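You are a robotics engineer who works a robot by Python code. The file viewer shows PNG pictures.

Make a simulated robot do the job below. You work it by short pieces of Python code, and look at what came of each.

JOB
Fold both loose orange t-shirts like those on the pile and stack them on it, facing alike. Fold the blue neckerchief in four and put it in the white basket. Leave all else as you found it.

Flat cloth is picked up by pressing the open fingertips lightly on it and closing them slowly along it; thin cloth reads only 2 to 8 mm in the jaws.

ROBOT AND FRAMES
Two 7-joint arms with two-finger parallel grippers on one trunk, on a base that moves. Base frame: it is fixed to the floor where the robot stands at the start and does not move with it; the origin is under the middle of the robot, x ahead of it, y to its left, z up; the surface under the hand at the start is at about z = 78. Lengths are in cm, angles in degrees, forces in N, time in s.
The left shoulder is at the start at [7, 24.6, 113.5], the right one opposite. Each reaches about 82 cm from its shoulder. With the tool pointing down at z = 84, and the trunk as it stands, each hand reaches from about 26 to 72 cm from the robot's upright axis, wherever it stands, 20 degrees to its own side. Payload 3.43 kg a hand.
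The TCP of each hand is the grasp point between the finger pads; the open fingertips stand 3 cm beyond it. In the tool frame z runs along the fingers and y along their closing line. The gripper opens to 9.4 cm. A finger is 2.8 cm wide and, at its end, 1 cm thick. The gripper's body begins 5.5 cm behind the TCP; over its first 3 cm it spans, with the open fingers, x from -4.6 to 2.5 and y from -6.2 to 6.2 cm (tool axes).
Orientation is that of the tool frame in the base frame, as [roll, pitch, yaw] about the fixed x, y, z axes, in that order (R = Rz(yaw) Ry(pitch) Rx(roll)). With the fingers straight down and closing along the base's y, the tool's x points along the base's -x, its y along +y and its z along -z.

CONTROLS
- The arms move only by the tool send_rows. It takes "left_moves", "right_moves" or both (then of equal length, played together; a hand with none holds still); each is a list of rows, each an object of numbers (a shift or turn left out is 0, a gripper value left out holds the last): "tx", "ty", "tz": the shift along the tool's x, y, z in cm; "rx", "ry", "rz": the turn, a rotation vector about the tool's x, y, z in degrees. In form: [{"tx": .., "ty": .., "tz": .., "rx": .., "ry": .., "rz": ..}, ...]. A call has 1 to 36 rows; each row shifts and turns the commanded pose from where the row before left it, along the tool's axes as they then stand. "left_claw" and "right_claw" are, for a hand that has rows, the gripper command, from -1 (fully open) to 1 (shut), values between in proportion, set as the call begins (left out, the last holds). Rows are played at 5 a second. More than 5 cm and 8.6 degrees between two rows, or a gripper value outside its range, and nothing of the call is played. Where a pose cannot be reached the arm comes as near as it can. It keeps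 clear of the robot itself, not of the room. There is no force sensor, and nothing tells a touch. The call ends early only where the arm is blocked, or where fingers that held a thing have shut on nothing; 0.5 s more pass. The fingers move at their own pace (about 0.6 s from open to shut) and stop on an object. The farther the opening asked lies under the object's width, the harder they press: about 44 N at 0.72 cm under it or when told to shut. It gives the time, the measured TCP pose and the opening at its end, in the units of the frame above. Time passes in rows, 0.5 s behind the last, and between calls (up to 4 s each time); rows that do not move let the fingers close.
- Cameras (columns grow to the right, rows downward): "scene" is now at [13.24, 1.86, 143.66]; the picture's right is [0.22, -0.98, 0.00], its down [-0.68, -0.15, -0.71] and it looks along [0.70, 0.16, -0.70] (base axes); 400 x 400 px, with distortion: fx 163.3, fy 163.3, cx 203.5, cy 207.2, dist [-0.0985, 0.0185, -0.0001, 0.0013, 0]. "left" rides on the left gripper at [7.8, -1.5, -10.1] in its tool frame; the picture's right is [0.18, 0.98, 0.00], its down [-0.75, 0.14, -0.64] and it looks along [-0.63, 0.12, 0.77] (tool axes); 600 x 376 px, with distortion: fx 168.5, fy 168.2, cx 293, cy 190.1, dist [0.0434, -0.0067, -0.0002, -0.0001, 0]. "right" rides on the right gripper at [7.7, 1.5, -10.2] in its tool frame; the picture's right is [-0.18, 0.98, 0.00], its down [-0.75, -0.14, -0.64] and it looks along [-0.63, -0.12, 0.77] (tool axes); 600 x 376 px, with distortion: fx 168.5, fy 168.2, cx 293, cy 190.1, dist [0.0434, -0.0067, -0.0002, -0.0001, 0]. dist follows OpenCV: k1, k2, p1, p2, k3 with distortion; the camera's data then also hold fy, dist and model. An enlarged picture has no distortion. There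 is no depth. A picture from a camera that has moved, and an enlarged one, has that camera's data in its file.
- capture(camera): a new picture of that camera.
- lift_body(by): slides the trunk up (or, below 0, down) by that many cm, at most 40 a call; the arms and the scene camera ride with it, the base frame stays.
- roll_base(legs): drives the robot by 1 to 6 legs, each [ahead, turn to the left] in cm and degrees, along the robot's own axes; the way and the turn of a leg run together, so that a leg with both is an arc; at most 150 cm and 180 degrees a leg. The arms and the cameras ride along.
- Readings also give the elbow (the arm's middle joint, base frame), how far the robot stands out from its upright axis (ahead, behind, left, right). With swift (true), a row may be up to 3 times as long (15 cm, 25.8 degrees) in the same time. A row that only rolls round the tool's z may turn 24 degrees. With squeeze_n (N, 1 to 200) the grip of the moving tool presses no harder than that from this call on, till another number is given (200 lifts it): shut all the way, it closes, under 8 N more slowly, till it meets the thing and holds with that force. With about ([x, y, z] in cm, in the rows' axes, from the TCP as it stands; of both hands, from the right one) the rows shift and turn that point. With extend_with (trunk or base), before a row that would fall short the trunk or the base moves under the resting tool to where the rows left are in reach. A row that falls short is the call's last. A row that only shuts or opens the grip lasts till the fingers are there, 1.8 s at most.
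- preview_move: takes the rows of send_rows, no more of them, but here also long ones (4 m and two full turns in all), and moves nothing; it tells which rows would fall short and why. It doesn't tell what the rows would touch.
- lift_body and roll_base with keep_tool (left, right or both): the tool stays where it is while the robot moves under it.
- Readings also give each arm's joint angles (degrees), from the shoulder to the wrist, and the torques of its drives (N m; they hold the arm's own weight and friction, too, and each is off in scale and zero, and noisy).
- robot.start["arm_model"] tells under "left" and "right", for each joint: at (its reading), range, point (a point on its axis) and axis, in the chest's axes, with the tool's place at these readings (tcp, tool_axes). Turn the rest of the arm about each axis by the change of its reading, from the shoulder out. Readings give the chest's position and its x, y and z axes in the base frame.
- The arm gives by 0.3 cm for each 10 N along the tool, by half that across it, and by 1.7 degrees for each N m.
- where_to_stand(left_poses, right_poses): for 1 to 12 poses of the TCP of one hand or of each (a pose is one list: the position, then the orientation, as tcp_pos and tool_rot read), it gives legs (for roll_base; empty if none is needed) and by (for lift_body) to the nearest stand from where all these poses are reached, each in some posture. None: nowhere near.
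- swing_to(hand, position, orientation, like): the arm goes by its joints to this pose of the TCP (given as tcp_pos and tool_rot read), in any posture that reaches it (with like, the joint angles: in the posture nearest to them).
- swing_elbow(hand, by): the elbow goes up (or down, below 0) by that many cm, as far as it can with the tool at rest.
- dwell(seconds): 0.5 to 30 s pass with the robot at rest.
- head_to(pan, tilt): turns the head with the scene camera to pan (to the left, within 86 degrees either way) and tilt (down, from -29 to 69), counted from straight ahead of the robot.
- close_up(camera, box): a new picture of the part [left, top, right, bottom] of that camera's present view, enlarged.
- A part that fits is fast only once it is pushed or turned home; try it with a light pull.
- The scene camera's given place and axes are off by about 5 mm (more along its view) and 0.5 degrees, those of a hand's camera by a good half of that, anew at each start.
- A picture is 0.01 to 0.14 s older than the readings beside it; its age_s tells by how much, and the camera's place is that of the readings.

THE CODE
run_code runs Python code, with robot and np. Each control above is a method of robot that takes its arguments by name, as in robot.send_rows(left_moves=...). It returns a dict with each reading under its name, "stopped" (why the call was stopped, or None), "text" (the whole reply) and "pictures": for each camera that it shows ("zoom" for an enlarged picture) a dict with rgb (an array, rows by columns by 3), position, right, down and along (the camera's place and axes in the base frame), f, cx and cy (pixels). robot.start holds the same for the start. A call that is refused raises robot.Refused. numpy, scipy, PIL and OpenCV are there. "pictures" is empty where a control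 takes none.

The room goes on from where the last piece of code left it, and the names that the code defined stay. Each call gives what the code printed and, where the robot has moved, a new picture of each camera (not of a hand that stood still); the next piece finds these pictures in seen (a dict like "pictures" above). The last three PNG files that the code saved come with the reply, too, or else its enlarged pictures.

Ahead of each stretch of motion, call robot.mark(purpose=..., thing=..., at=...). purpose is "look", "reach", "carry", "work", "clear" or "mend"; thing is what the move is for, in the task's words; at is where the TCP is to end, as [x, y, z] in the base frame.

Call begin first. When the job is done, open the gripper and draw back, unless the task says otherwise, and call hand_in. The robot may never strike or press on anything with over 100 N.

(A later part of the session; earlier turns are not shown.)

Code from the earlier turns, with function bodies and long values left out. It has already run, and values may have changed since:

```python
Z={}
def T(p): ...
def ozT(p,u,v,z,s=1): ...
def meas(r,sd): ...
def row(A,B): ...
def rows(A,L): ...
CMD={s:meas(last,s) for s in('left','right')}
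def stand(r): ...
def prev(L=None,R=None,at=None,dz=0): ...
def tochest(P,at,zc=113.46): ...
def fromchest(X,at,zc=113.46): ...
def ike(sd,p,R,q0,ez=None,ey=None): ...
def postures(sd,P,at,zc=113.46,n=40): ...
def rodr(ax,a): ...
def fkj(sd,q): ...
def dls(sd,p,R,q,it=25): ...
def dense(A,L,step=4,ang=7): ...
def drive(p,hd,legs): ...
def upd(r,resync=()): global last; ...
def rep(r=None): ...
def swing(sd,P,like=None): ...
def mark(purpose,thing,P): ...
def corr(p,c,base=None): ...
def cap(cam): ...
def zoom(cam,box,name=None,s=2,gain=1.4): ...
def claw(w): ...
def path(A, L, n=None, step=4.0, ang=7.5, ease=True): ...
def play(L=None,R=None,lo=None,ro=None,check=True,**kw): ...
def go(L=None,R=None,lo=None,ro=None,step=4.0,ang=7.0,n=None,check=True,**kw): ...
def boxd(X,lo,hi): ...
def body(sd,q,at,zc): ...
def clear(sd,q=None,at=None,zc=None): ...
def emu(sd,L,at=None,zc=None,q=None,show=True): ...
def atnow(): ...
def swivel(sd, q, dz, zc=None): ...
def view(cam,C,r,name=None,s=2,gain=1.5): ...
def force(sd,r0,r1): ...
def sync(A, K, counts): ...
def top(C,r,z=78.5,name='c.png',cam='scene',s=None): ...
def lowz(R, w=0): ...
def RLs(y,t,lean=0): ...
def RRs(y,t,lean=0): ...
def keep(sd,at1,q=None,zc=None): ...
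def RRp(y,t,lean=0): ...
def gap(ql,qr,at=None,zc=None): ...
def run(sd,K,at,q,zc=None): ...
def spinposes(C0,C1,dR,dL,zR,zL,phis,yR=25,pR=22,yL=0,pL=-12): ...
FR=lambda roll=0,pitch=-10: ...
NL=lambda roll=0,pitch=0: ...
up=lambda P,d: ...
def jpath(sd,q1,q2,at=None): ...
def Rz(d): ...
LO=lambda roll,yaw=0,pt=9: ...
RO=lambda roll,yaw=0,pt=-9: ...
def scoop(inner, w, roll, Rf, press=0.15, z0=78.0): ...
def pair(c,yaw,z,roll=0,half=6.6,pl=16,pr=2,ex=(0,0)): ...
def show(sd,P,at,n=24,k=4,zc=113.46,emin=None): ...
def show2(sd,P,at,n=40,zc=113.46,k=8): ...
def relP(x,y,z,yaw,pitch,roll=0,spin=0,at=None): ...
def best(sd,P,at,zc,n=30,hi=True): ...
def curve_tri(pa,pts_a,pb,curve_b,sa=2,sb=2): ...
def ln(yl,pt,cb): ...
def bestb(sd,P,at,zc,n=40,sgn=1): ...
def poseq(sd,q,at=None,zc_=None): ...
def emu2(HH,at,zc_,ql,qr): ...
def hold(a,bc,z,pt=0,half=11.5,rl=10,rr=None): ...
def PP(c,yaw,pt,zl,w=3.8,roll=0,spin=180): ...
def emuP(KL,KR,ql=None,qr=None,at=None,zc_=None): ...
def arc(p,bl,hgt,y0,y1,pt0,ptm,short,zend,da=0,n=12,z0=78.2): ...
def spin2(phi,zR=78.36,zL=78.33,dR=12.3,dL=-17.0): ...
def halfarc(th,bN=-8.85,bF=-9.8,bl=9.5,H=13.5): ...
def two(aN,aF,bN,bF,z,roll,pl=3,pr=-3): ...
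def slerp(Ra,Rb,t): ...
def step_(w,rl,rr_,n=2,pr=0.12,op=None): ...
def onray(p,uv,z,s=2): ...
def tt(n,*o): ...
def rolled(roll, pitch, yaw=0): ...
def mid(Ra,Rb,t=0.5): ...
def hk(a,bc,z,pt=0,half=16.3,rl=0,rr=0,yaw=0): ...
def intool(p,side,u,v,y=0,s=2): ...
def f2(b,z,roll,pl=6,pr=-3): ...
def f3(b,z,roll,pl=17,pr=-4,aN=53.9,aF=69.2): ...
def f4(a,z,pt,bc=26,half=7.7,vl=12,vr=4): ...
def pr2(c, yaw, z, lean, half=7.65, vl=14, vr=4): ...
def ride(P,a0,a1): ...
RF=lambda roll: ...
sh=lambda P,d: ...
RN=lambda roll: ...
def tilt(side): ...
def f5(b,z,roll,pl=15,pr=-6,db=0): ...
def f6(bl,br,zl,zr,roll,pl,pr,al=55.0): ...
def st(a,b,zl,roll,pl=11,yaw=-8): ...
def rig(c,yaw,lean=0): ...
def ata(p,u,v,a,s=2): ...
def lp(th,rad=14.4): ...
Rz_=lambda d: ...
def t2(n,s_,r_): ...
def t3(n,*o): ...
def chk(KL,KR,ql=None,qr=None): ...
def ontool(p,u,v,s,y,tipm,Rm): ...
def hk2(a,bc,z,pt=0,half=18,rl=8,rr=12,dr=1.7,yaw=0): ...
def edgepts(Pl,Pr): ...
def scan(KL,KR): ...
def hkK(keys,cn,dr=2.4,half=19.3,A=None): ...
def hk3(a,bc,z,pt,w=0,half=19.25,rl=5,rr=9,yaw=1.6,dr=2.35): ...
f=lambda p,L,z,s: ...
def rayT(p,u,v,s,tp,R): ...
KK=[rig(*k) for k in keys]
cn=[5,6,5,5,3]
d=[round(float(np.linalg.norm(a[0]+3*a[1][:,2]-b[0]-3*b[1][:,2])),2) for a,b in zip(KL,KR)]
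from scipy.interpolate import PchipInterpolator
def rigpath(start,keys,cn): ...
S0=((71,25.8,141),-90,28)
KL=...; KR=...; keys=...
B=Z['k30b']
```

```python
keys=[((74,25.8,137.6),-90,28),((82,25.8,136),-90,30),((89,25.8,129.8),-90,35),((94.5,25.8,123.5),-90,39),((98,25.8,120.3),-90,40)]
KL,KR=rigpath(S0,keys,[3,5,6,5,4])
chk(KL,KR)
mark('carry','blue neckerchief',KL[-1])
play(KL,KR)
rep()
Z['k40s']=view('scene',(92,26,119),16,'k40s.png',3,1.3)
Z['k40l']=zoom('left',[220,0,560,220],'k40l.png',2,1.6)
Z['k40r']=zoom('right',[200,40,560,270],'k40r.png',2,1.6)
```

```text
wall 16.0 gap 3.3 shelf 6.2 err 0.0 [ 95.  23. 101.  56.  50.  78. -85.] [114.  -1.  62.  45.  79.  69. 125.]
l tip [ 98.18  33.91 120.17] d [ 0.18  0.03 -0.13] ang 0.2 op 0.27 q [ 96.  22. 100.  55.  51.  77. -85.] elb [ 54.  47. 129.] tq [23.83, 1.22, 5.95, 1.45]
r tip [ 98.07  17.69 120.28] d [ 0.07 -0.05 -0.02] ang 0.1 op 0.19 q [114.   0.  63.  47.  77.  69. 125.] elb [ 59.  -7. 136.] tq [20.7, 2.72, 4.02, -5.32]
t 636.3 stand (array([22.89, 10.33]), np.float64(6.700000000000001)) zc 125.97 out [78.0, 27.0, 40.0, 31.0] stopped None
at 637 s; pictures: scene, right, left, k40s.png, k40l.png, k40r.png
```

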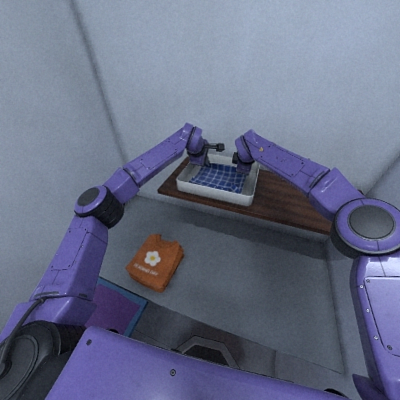

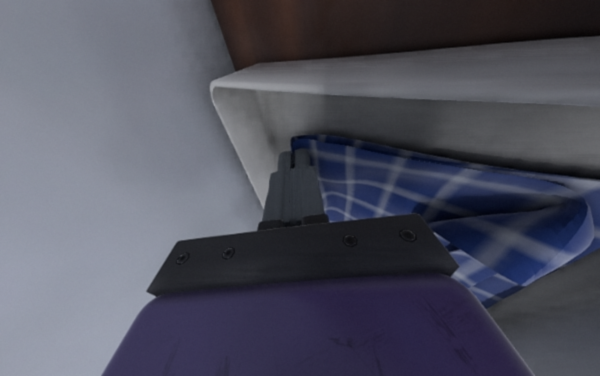

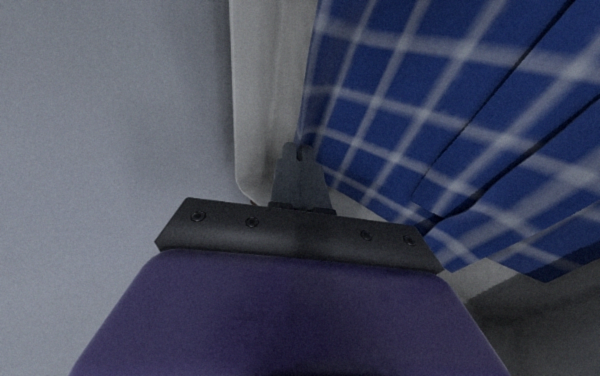

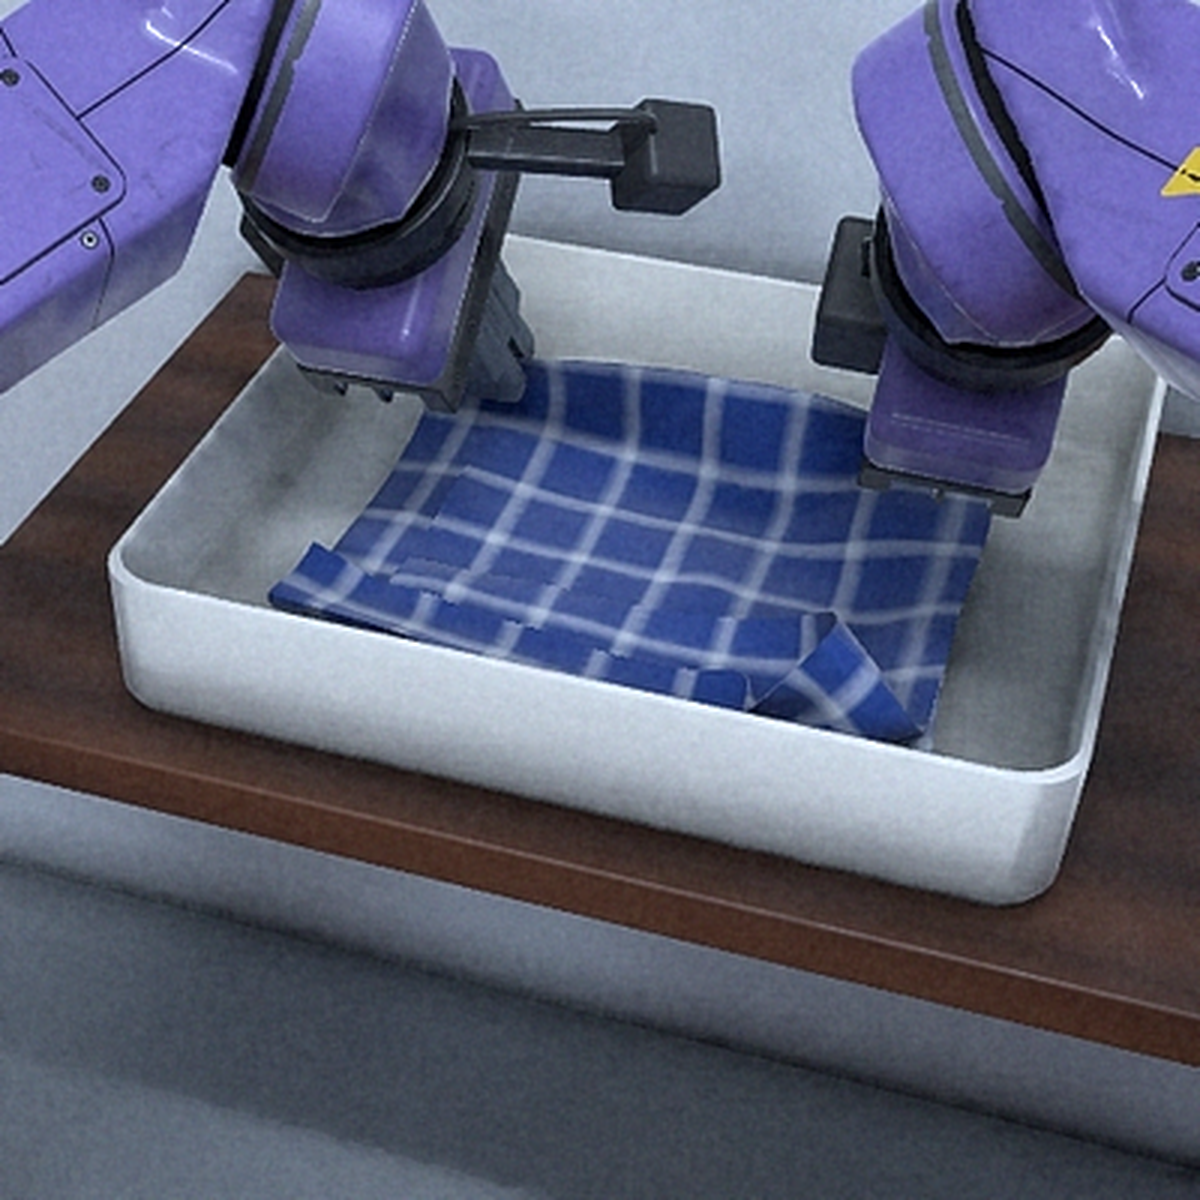

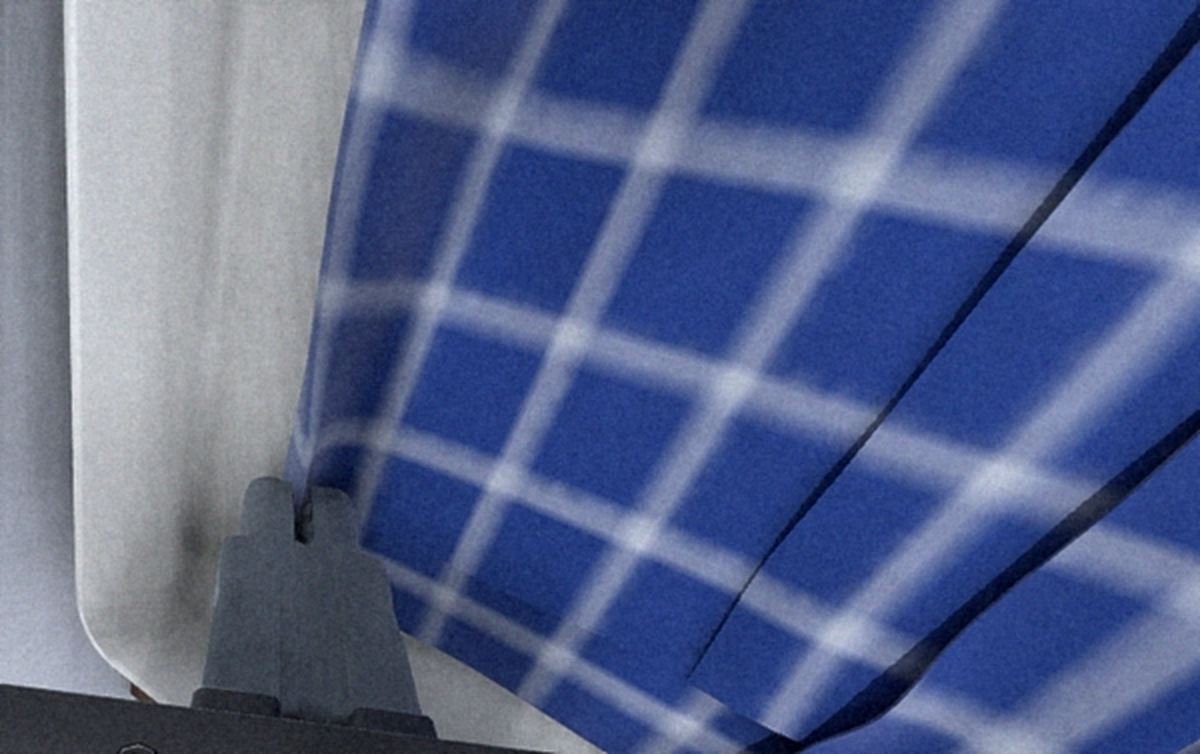

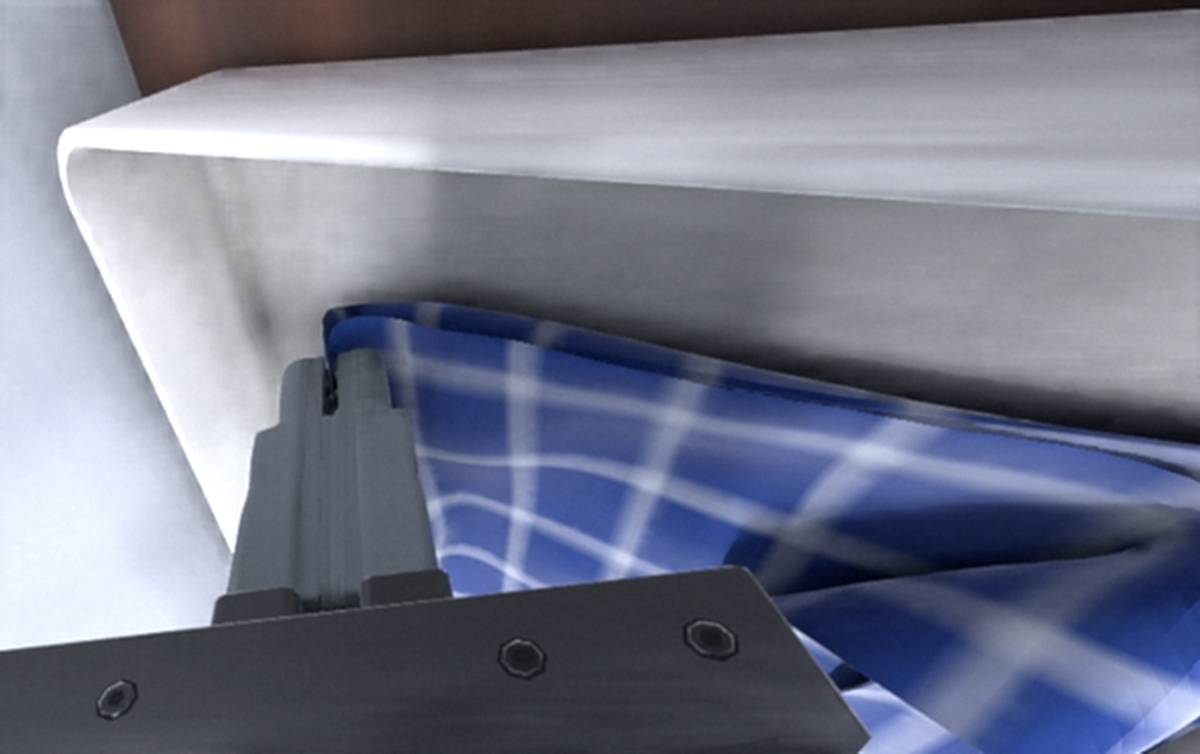

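```python
S1=((98,25.8,120.3),-90,40)
keys=[((93,25.8,127.5),-90,36),((87.8,25.8,134.2),-90,32)]
KL,KR=rigpath(S1,keys,[4,5])
chk(KL,KR)
mark('mend','blue neckerchief',KL[-1])
play(KL,KR)
rep()
Z['k41s']=view('scene',(88,26,123),15,'k41s.png',3,1.3)
Z['k41l']=zoom('left',[220,0,560,220],'k41l.png',2,1.6)
Z['k41r']=zoom('right',[200,10,500,220],'k41r.png',2,1.6)
```

```text
wall 16.7 gap 3.3 shelf 8.3 err 0.0 [115.  28.  97.  65.  55. 105. -93.] [131.   1.  67.  52.  85.  92. 114.]
l tip [ 87.95  33.98 134.1 ] d [ 0.16  0.09 -0.09] ang 0.3 op 0.27 q [114.  28.  98.  64.  55. 105. -93.] elb [ 50.  50. 137.] tq [20.81, 0.29, 5.93, -0.75]
r tip [ 87.88  17.77 134.2 ] d [0.09 0.02 0.01] ang 0.3 op 0.19 q [132.   2.  66.  53.  87.  92. 114.] elb [ 55.  -9. 145.] tq [16.7, 3.23, 3.84, -6.59]
t 639.2 stand (array([22.89, 10.33]), np.float64(6.700000000000001)) zc 126.05 out [68.0, 27.0, 42.0, 31.0] stopped None
at 639 s; pictures: scene, right, left, k41s.png, k41l.png, k41r.png
```

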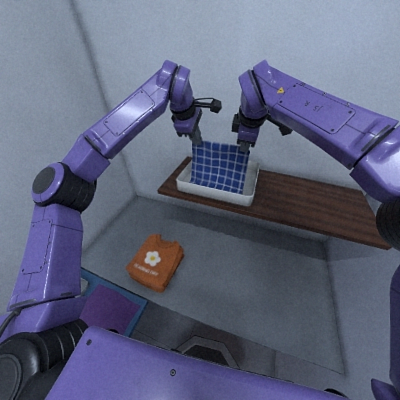

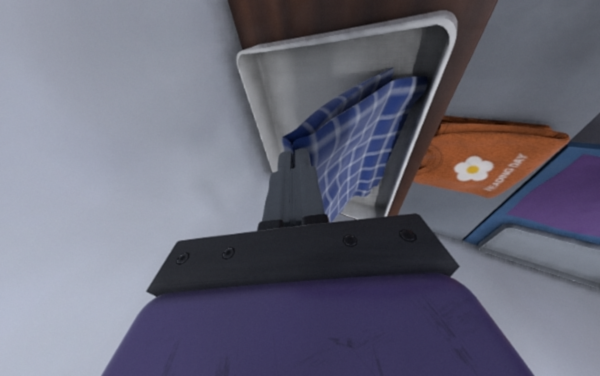

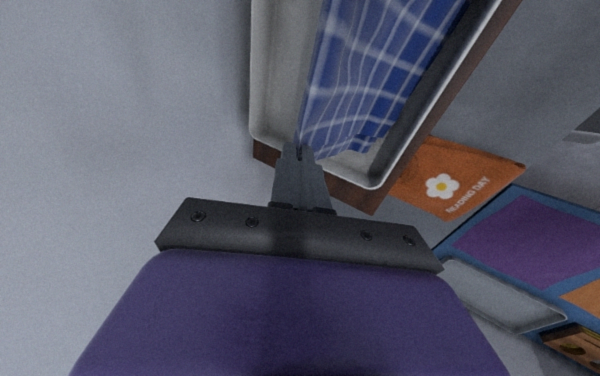

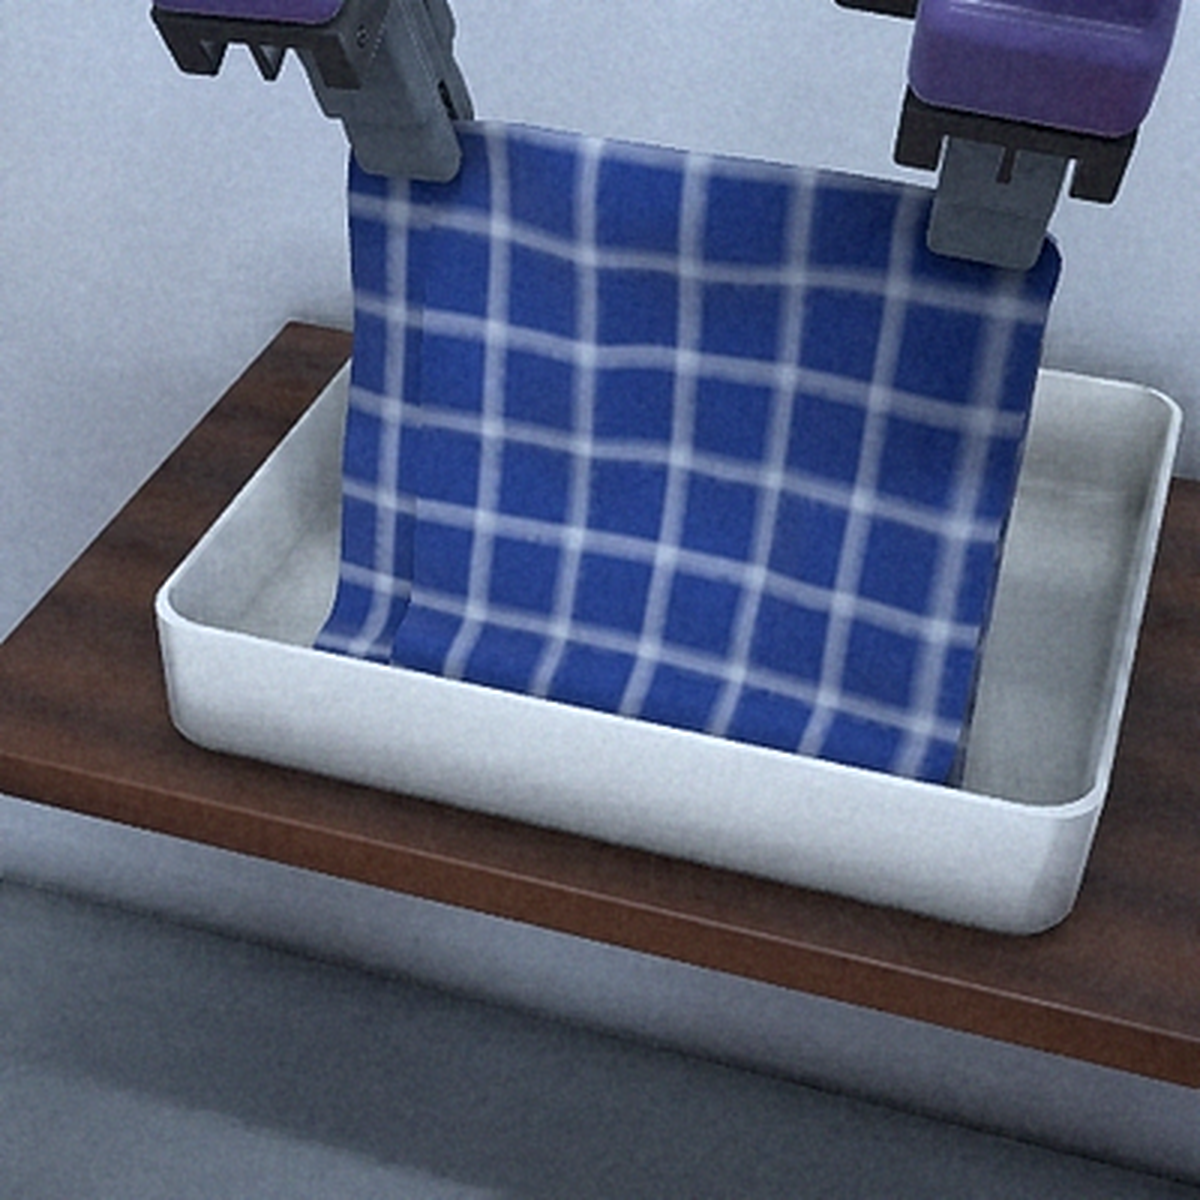

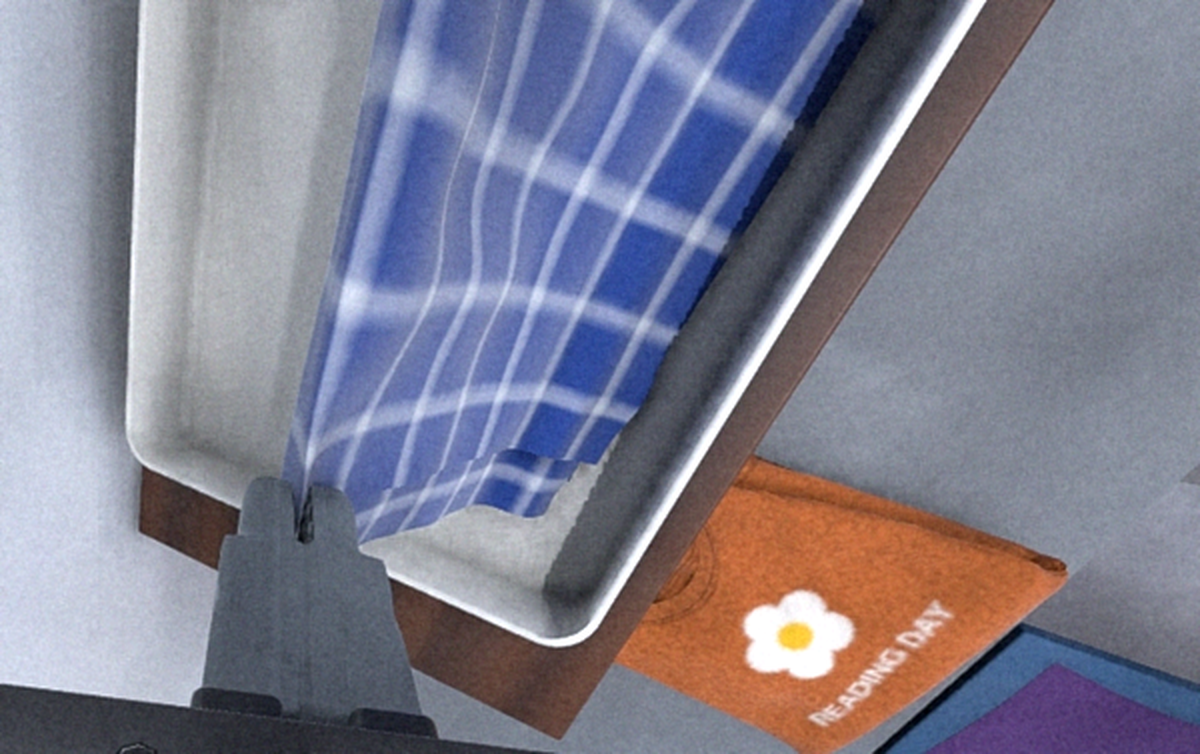

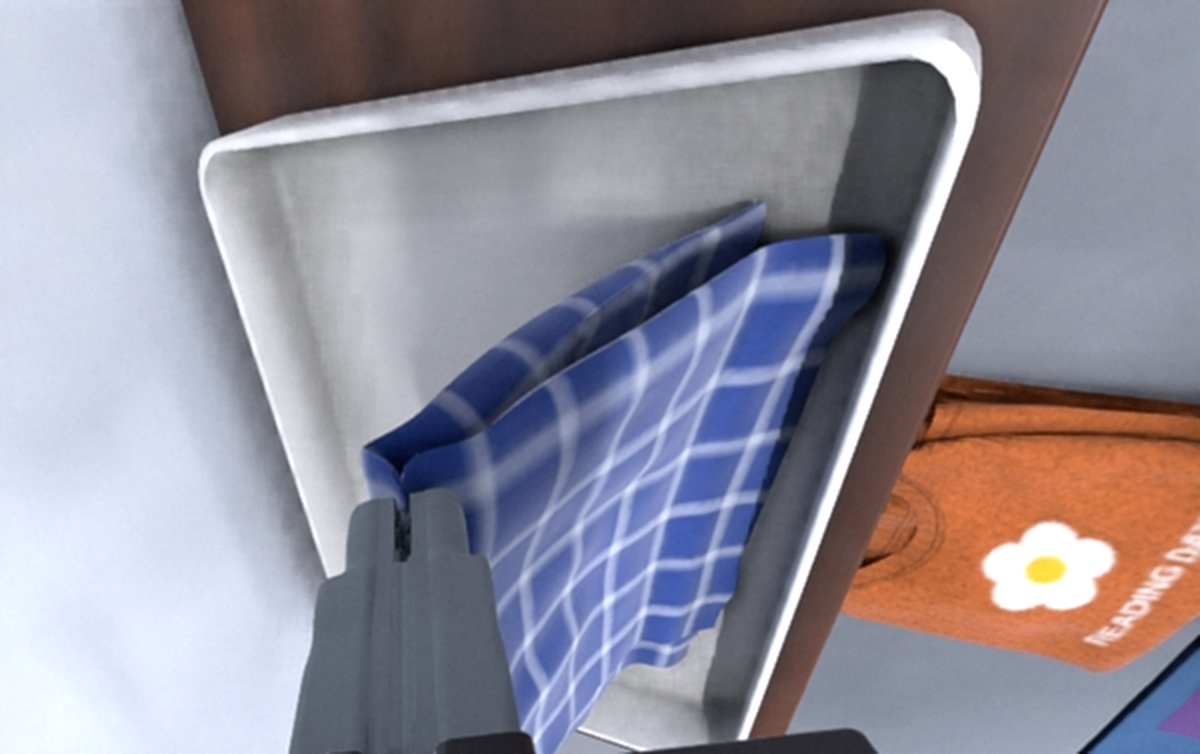

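```python
Lq,Rq=Z['k41l'],Z['k41r']
for z in (117.4,118.5):
    print(z,'R upper',f(Rq,[(885,245),(790,420)],z,2),'R lower',f(Rq,[(765,203)],z,2),'L',f(Lq,[(600,462),(637,410),(540,515),(790,135)],z,2))
for le in (40,43,46):
    keys=[((91.5,25.8,131),-90,34),((95.5,25.8,126.3),-90,le-4),((98.5,25.8,122),-90,le-1),((100,25.8,119.4),-90,le),((102,25.8,119.4),-90,le)]
    KL,KR=rigpath(((87.8,25.8,134.2),-90,32),keys,[3,4,4,3,2])
    print(le,robot.preview_move(left_moves=rows(CMD['left'],KL),right_moves=rows(CMD['right'],KR))['text'][:120],end=' '); chk(KL,KR)
```

```text
117.4 R upper [[80.38, 16.35], [81.65, 22.2]] R lower [[83.97, 15.04]] L [[82.17, 33.77], [81.82, 31.5], [83.44, 36.72], [81.58, 22.97]]
118.5 R upper [[80.39, 16.03], [81.6, 21.63]] R lower [[83.82, 14.78]] L [[82.16, 33.53], [81.83, 31.35], [83.39, 36.37], [81.59, 23.14]]
40 right hand would fall short: row 16 (row 16: the arm is stretched; short by 0.4 cm and 0.0 degrees; no clear posture rea wall 16.7 gap 3.3 shelf 5.2 err 0.4 [ 96.   9. 102.  31.  54.  73. -96.] [104. -14.  61.  14.  86.  69. 107.]
43 every row is in reach wall 16.7 gap 3.3 shelf 4.7 err 0.0 [ 94.  14. 102.  40.  52.  70. -90.] [105. -11.  63.  22.  81.  66. 114.]
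46 every row is in reach wall 16.7 gap 3.3 shelf 4.2 err 0.0 [ 93.  17. 103.  46.  50.  67. -85.] [108.  -6.  61.  33.  77.  62. 123.]
at 639 s; pictures: scene
```

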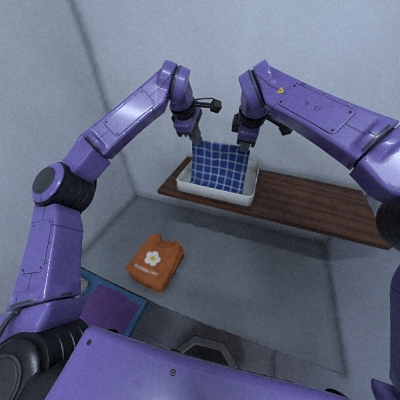

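```python
keys=[((92,25.7,131),-90,35),((96.2,25.6,126.3),-90,40),((99,25.5,122),-90,43),((100.1,25.5,119.4),-90,44)]
KL,KR=rigpath(((87.8,25.8,134.2),-90,32),keys,[4,4,4,3])
chk(KL,KR)
mark('carry','blue neckerchief',KL[-1])
play(KL,KR)
rep()
Z['k42s']=view('scene',(92,26,119),16,'k42s.png',3,1.3)
Z['k42l']=zoom('left',[220,0,600,300],'k42l.png',2,1.8)
Z['k42r']=zoom('right',[200,60,600,330],'k42r.png',2,1.8)
```

```text
wall 16.7 gap 3.3 shelf 4.5 err 0.0 [ 94.  21. 101.  53.  49.  71. -83.] [111.  -2.  61.  43.  77.  63. 127.]
l tip [100.31  33.59 119.25] d [ 0.22  0.   -0.15] ang 0.2 op 0.27 q [ 93.  20. 102.  52.  48.  72. -83.] elb [ 54.  46. 128.] tq [25.12, 0.91, 5.34, 2.76]
r tip [100.18  17.47 119.4 ] d [0.09 0.03 0.01] ang 0.3 op 0.19 q [111.  -1.  61.  44.  76.  64. 127.] elb [ 60.  -7. 135.] tq [20.83, 2.34, 4.0, -5.19]
t 642.9 stand (array([22.89, 10.33]), np.float64(6.700000000000001)) zc 126.0 out [81.0, 27.0, 39.0, 31.0] stopped None
at 643 s; pictures: scene, right, left, k42s.png, k42l.png, k42r.png
```

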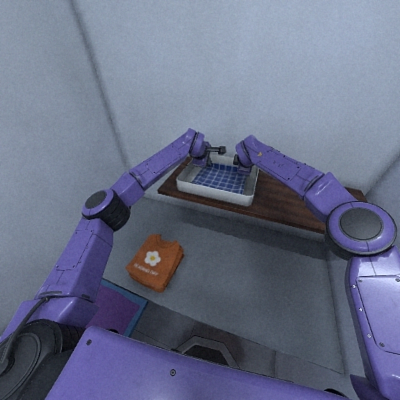

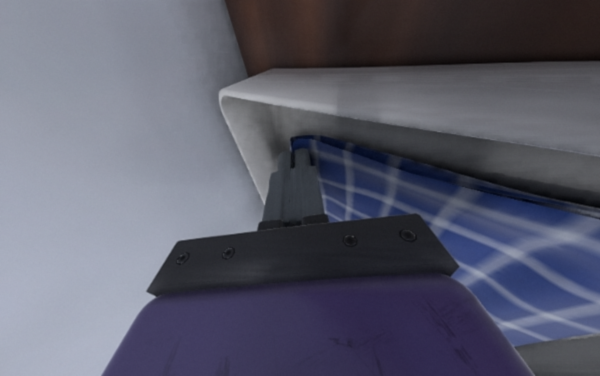

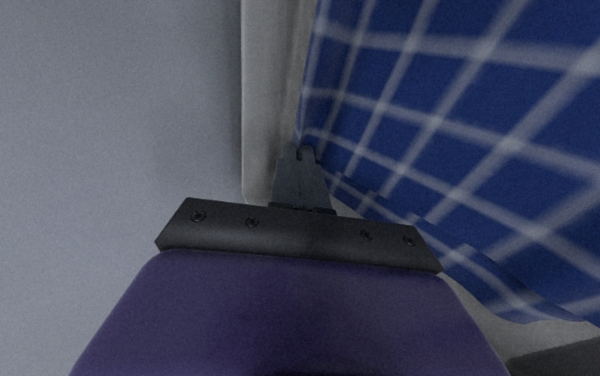

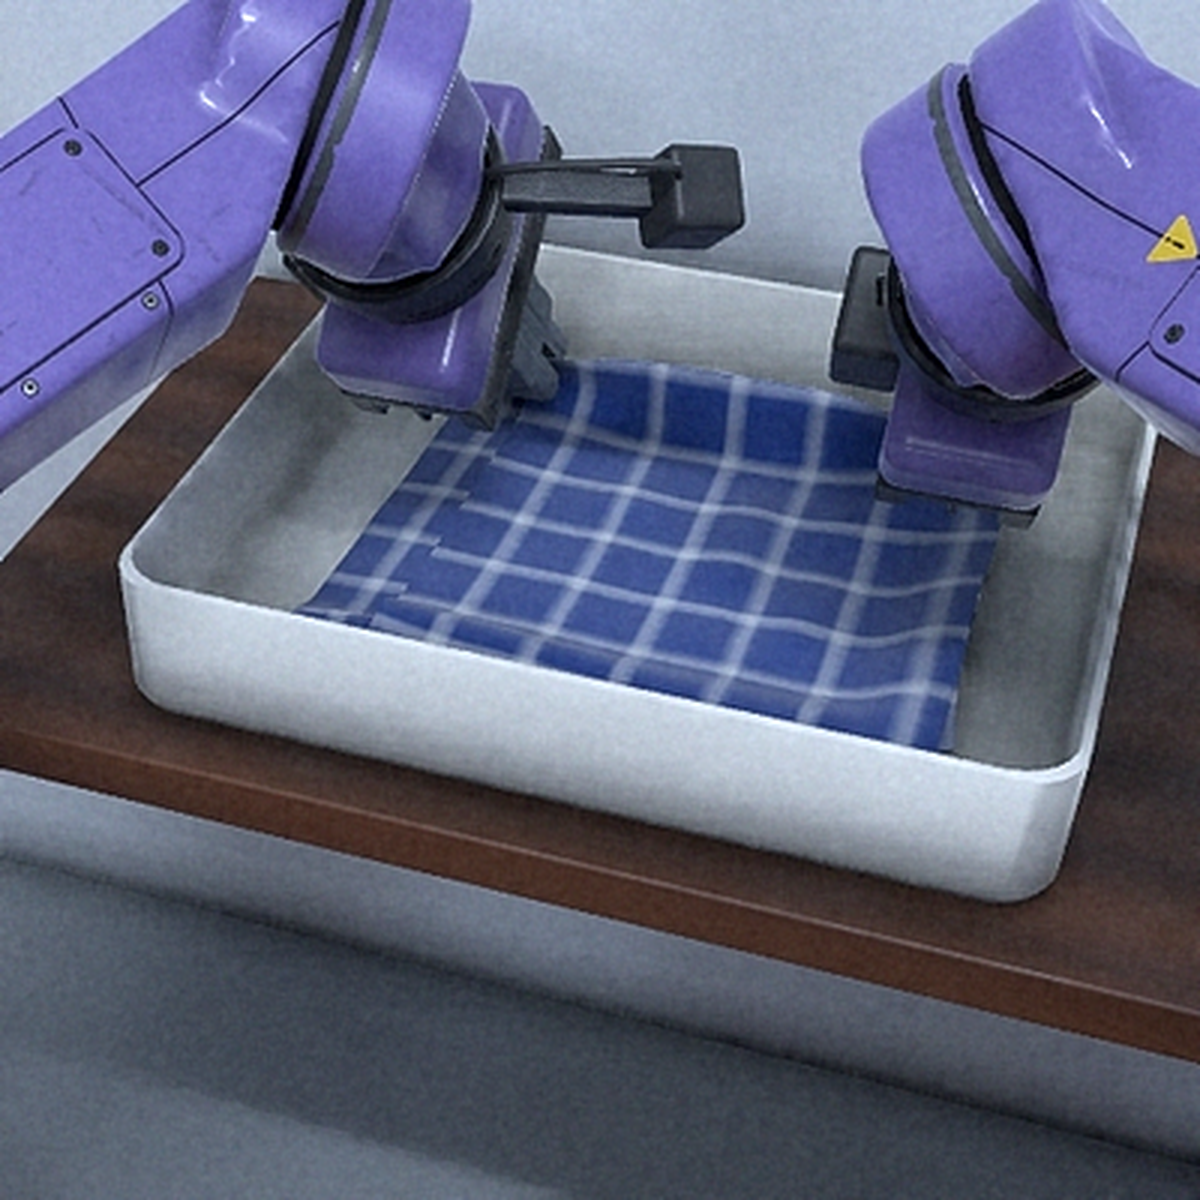

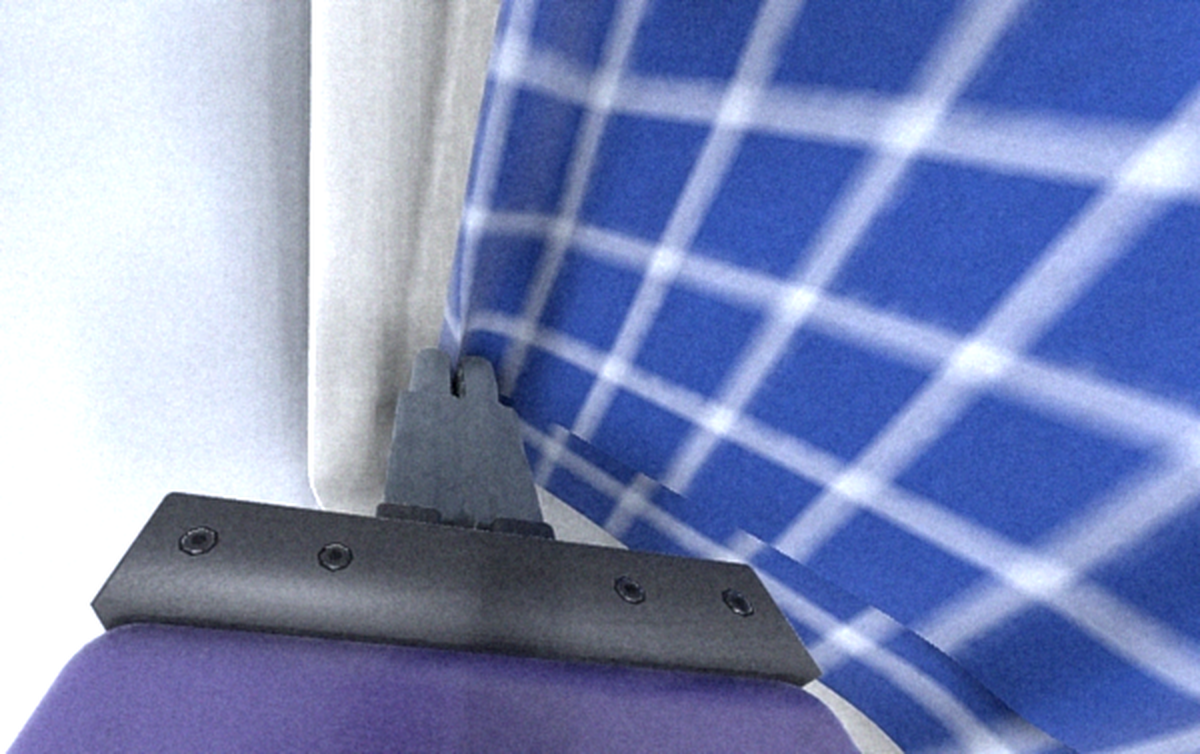

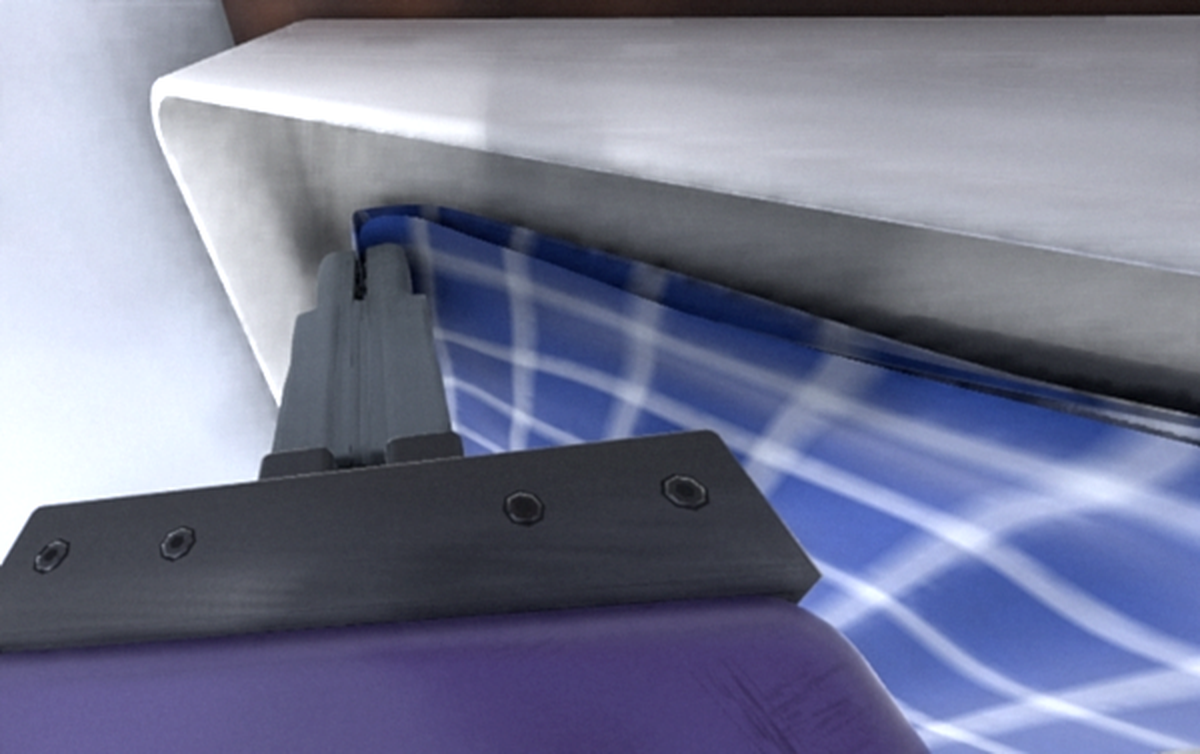

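```python
mark('clear','blue neckerchief',CMD['left'])
play([CMD['left']],[CMD['right']],lo=2.0,ro=2.0)
rep()
Z['k43l']=zoom('left',[240,60,400,200],'k43l.png',2,2.0)
Z['k43r']=zoom('right',[240,100,400,220],'k43r.png',2,2.0)
Z['k43s']=view('scene',(97,26,119),12,'k43s.png',3,1.3)
```

```text
l tip [100.29  33.68 119.26] d [ 0.19  0.09 -0.14] ang 0.3 op 1.96 q [ 93.  20. 102.  52.  48.  72. -83.] elb [ 54.  46. 128.] tq [23.96, 0.77, 5.72, 3.23]
r tip [100.19  17.47 119.4 ] d [0.1  0.03 0.01] ang 0.2 op 1.99 q [111.  -1.  62.  44.  76.  64. 127.] elb [ 60.  -7. 135.] tq [20.37, 2.06, 3.89, -5.35]
t 643.5 stand (array([22.89, 10.33]), np.float64(6.700000000000001)) zc 126.0 out [81.0, 27.0, 39.0, 31.0] stopped None
at 644 s; pictures: scene, right, left, k43l.png, k43r.png, k43s.png
```

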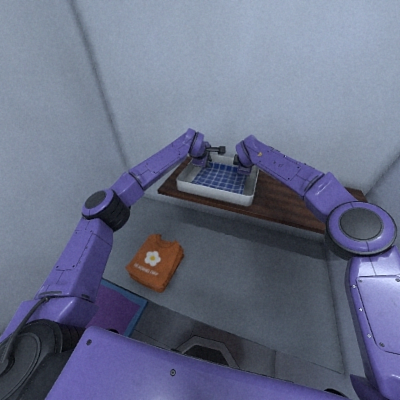

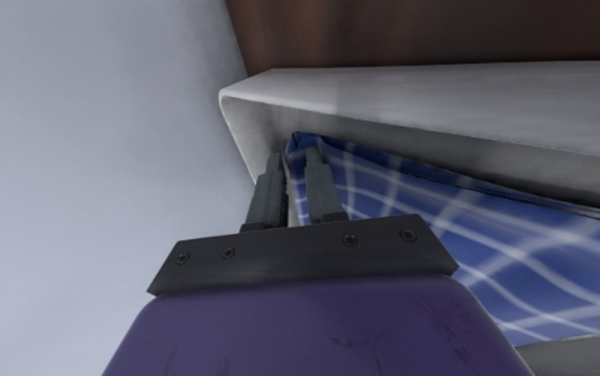

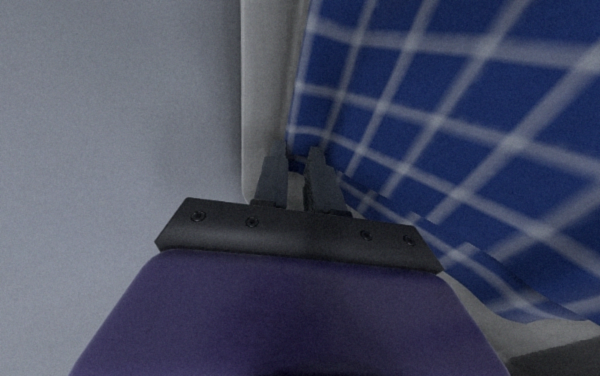

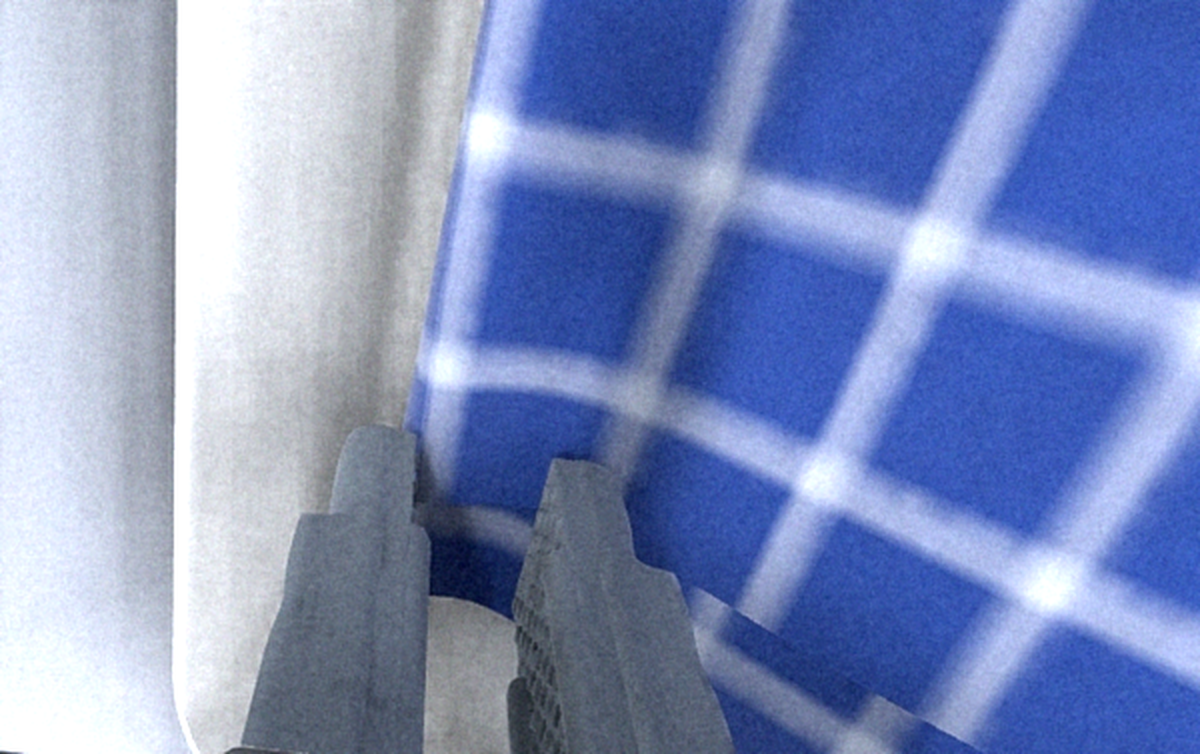

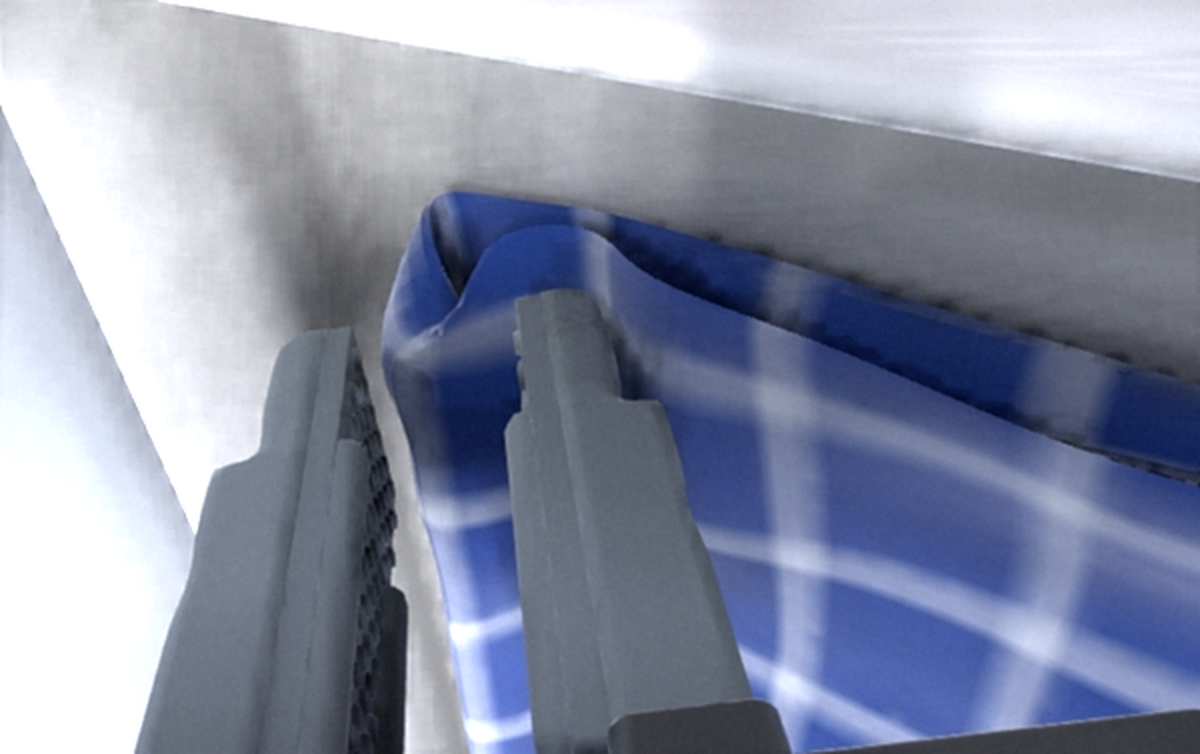

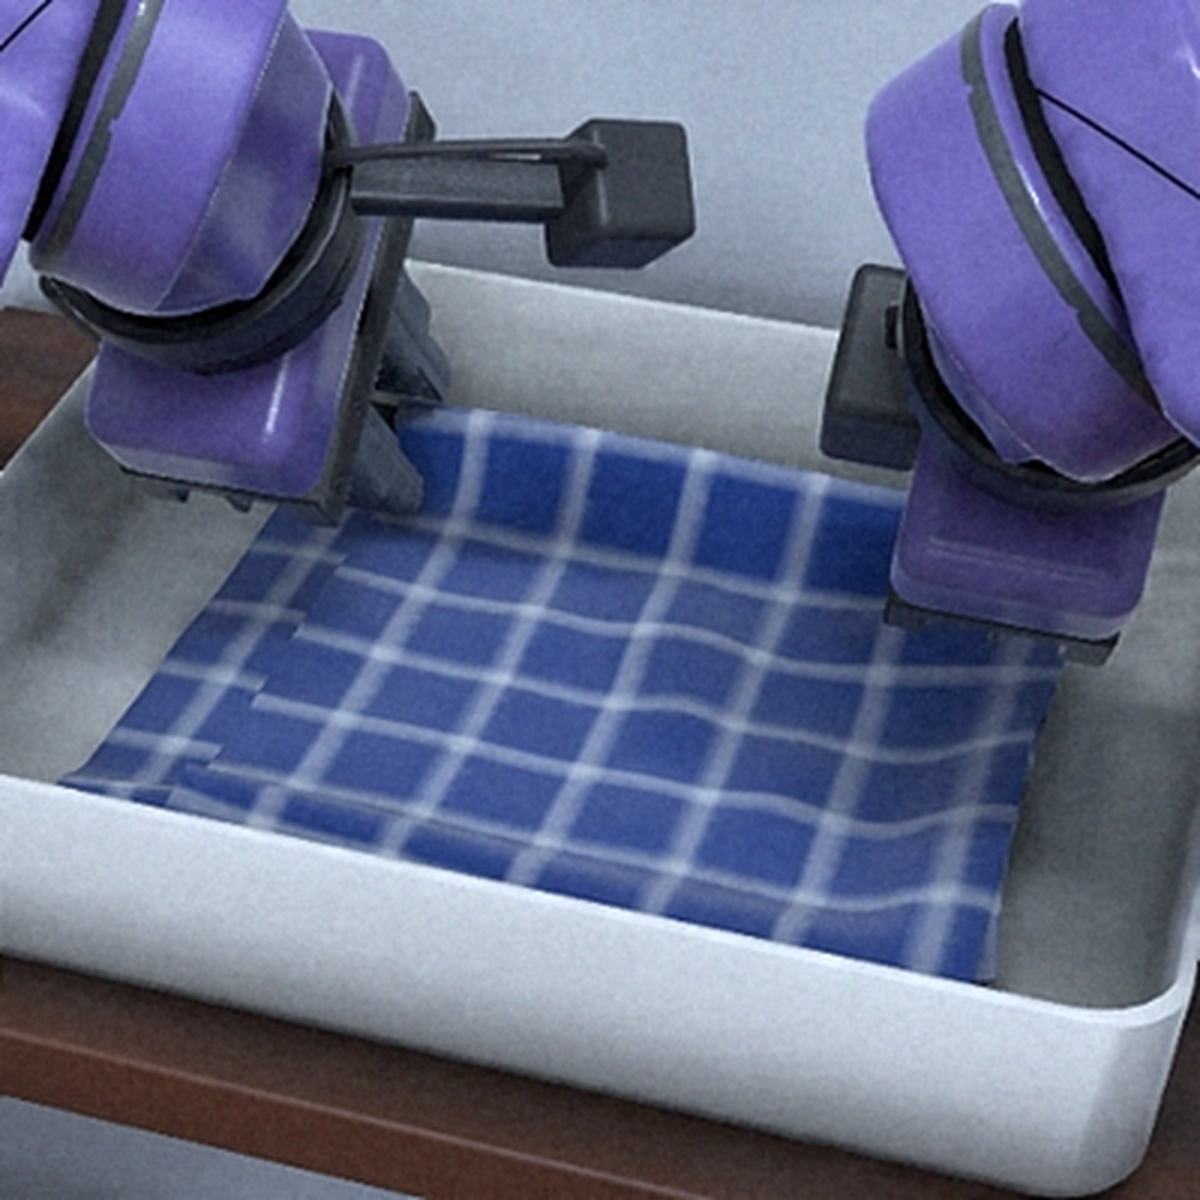

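```python
keys=[((100.8,25.5,122.6),-90,44),((98,25.5,128),-90,40),((90,25.5,135),-90,30)]
KL,KR=rigpath(((100.1,25.5,119.4),-90,44),keys,[3,3,4])
chk(KL,KR)
mark('clear','blue neckerchief',KL[-1])
play(KL,KR)
rep()
Z['k44s']=view('scene',(92,26,119),15,'k44s.png',3,1.3)
Z['k44l']=zoom('left',[190,0,470,200],'k44l.png',2,1.6)
Z['k44r']=zoom('right',[200,10,500,230],'k44r.png',2,1.6)
```

```text
wall 16.7 gap 3.3 shelf 5.4 err 0.0 [ 115.   20.   97.   50.   55.  107. -100.] [128.  -5.  66.  35.  86.  98. 103.]
l tip [ 90.22  33.71 134.84] d [ 0.22  0.13 -0.16] ang 0.1 op 1.96 q [ 116.   20.   96.   50.   57.  106. -100.] elb [ 51.  46. 138.] tq [21.3, 0.84, 5.14, 0.14]
r tip [ 90.15  17.41 134.95] d [ 0.16 -0.05 -0.05] ang 0.3 op 1.99 q [128.  -3.  67.  38.  86.  97. 104.] elb [ 56.  -6. 143.] tq [17.42, 3.22, 3.0, -5.88]
t 646.4 stand (array([22.89, 10.33]), np.float64(6.700000000000001)) zc 126.0 out [71.0, 27.0, 38.0, 31.0] stopped None
at 646 s; pictures: scene, right, left, k44s.png, k44l.png, k44r.png
```

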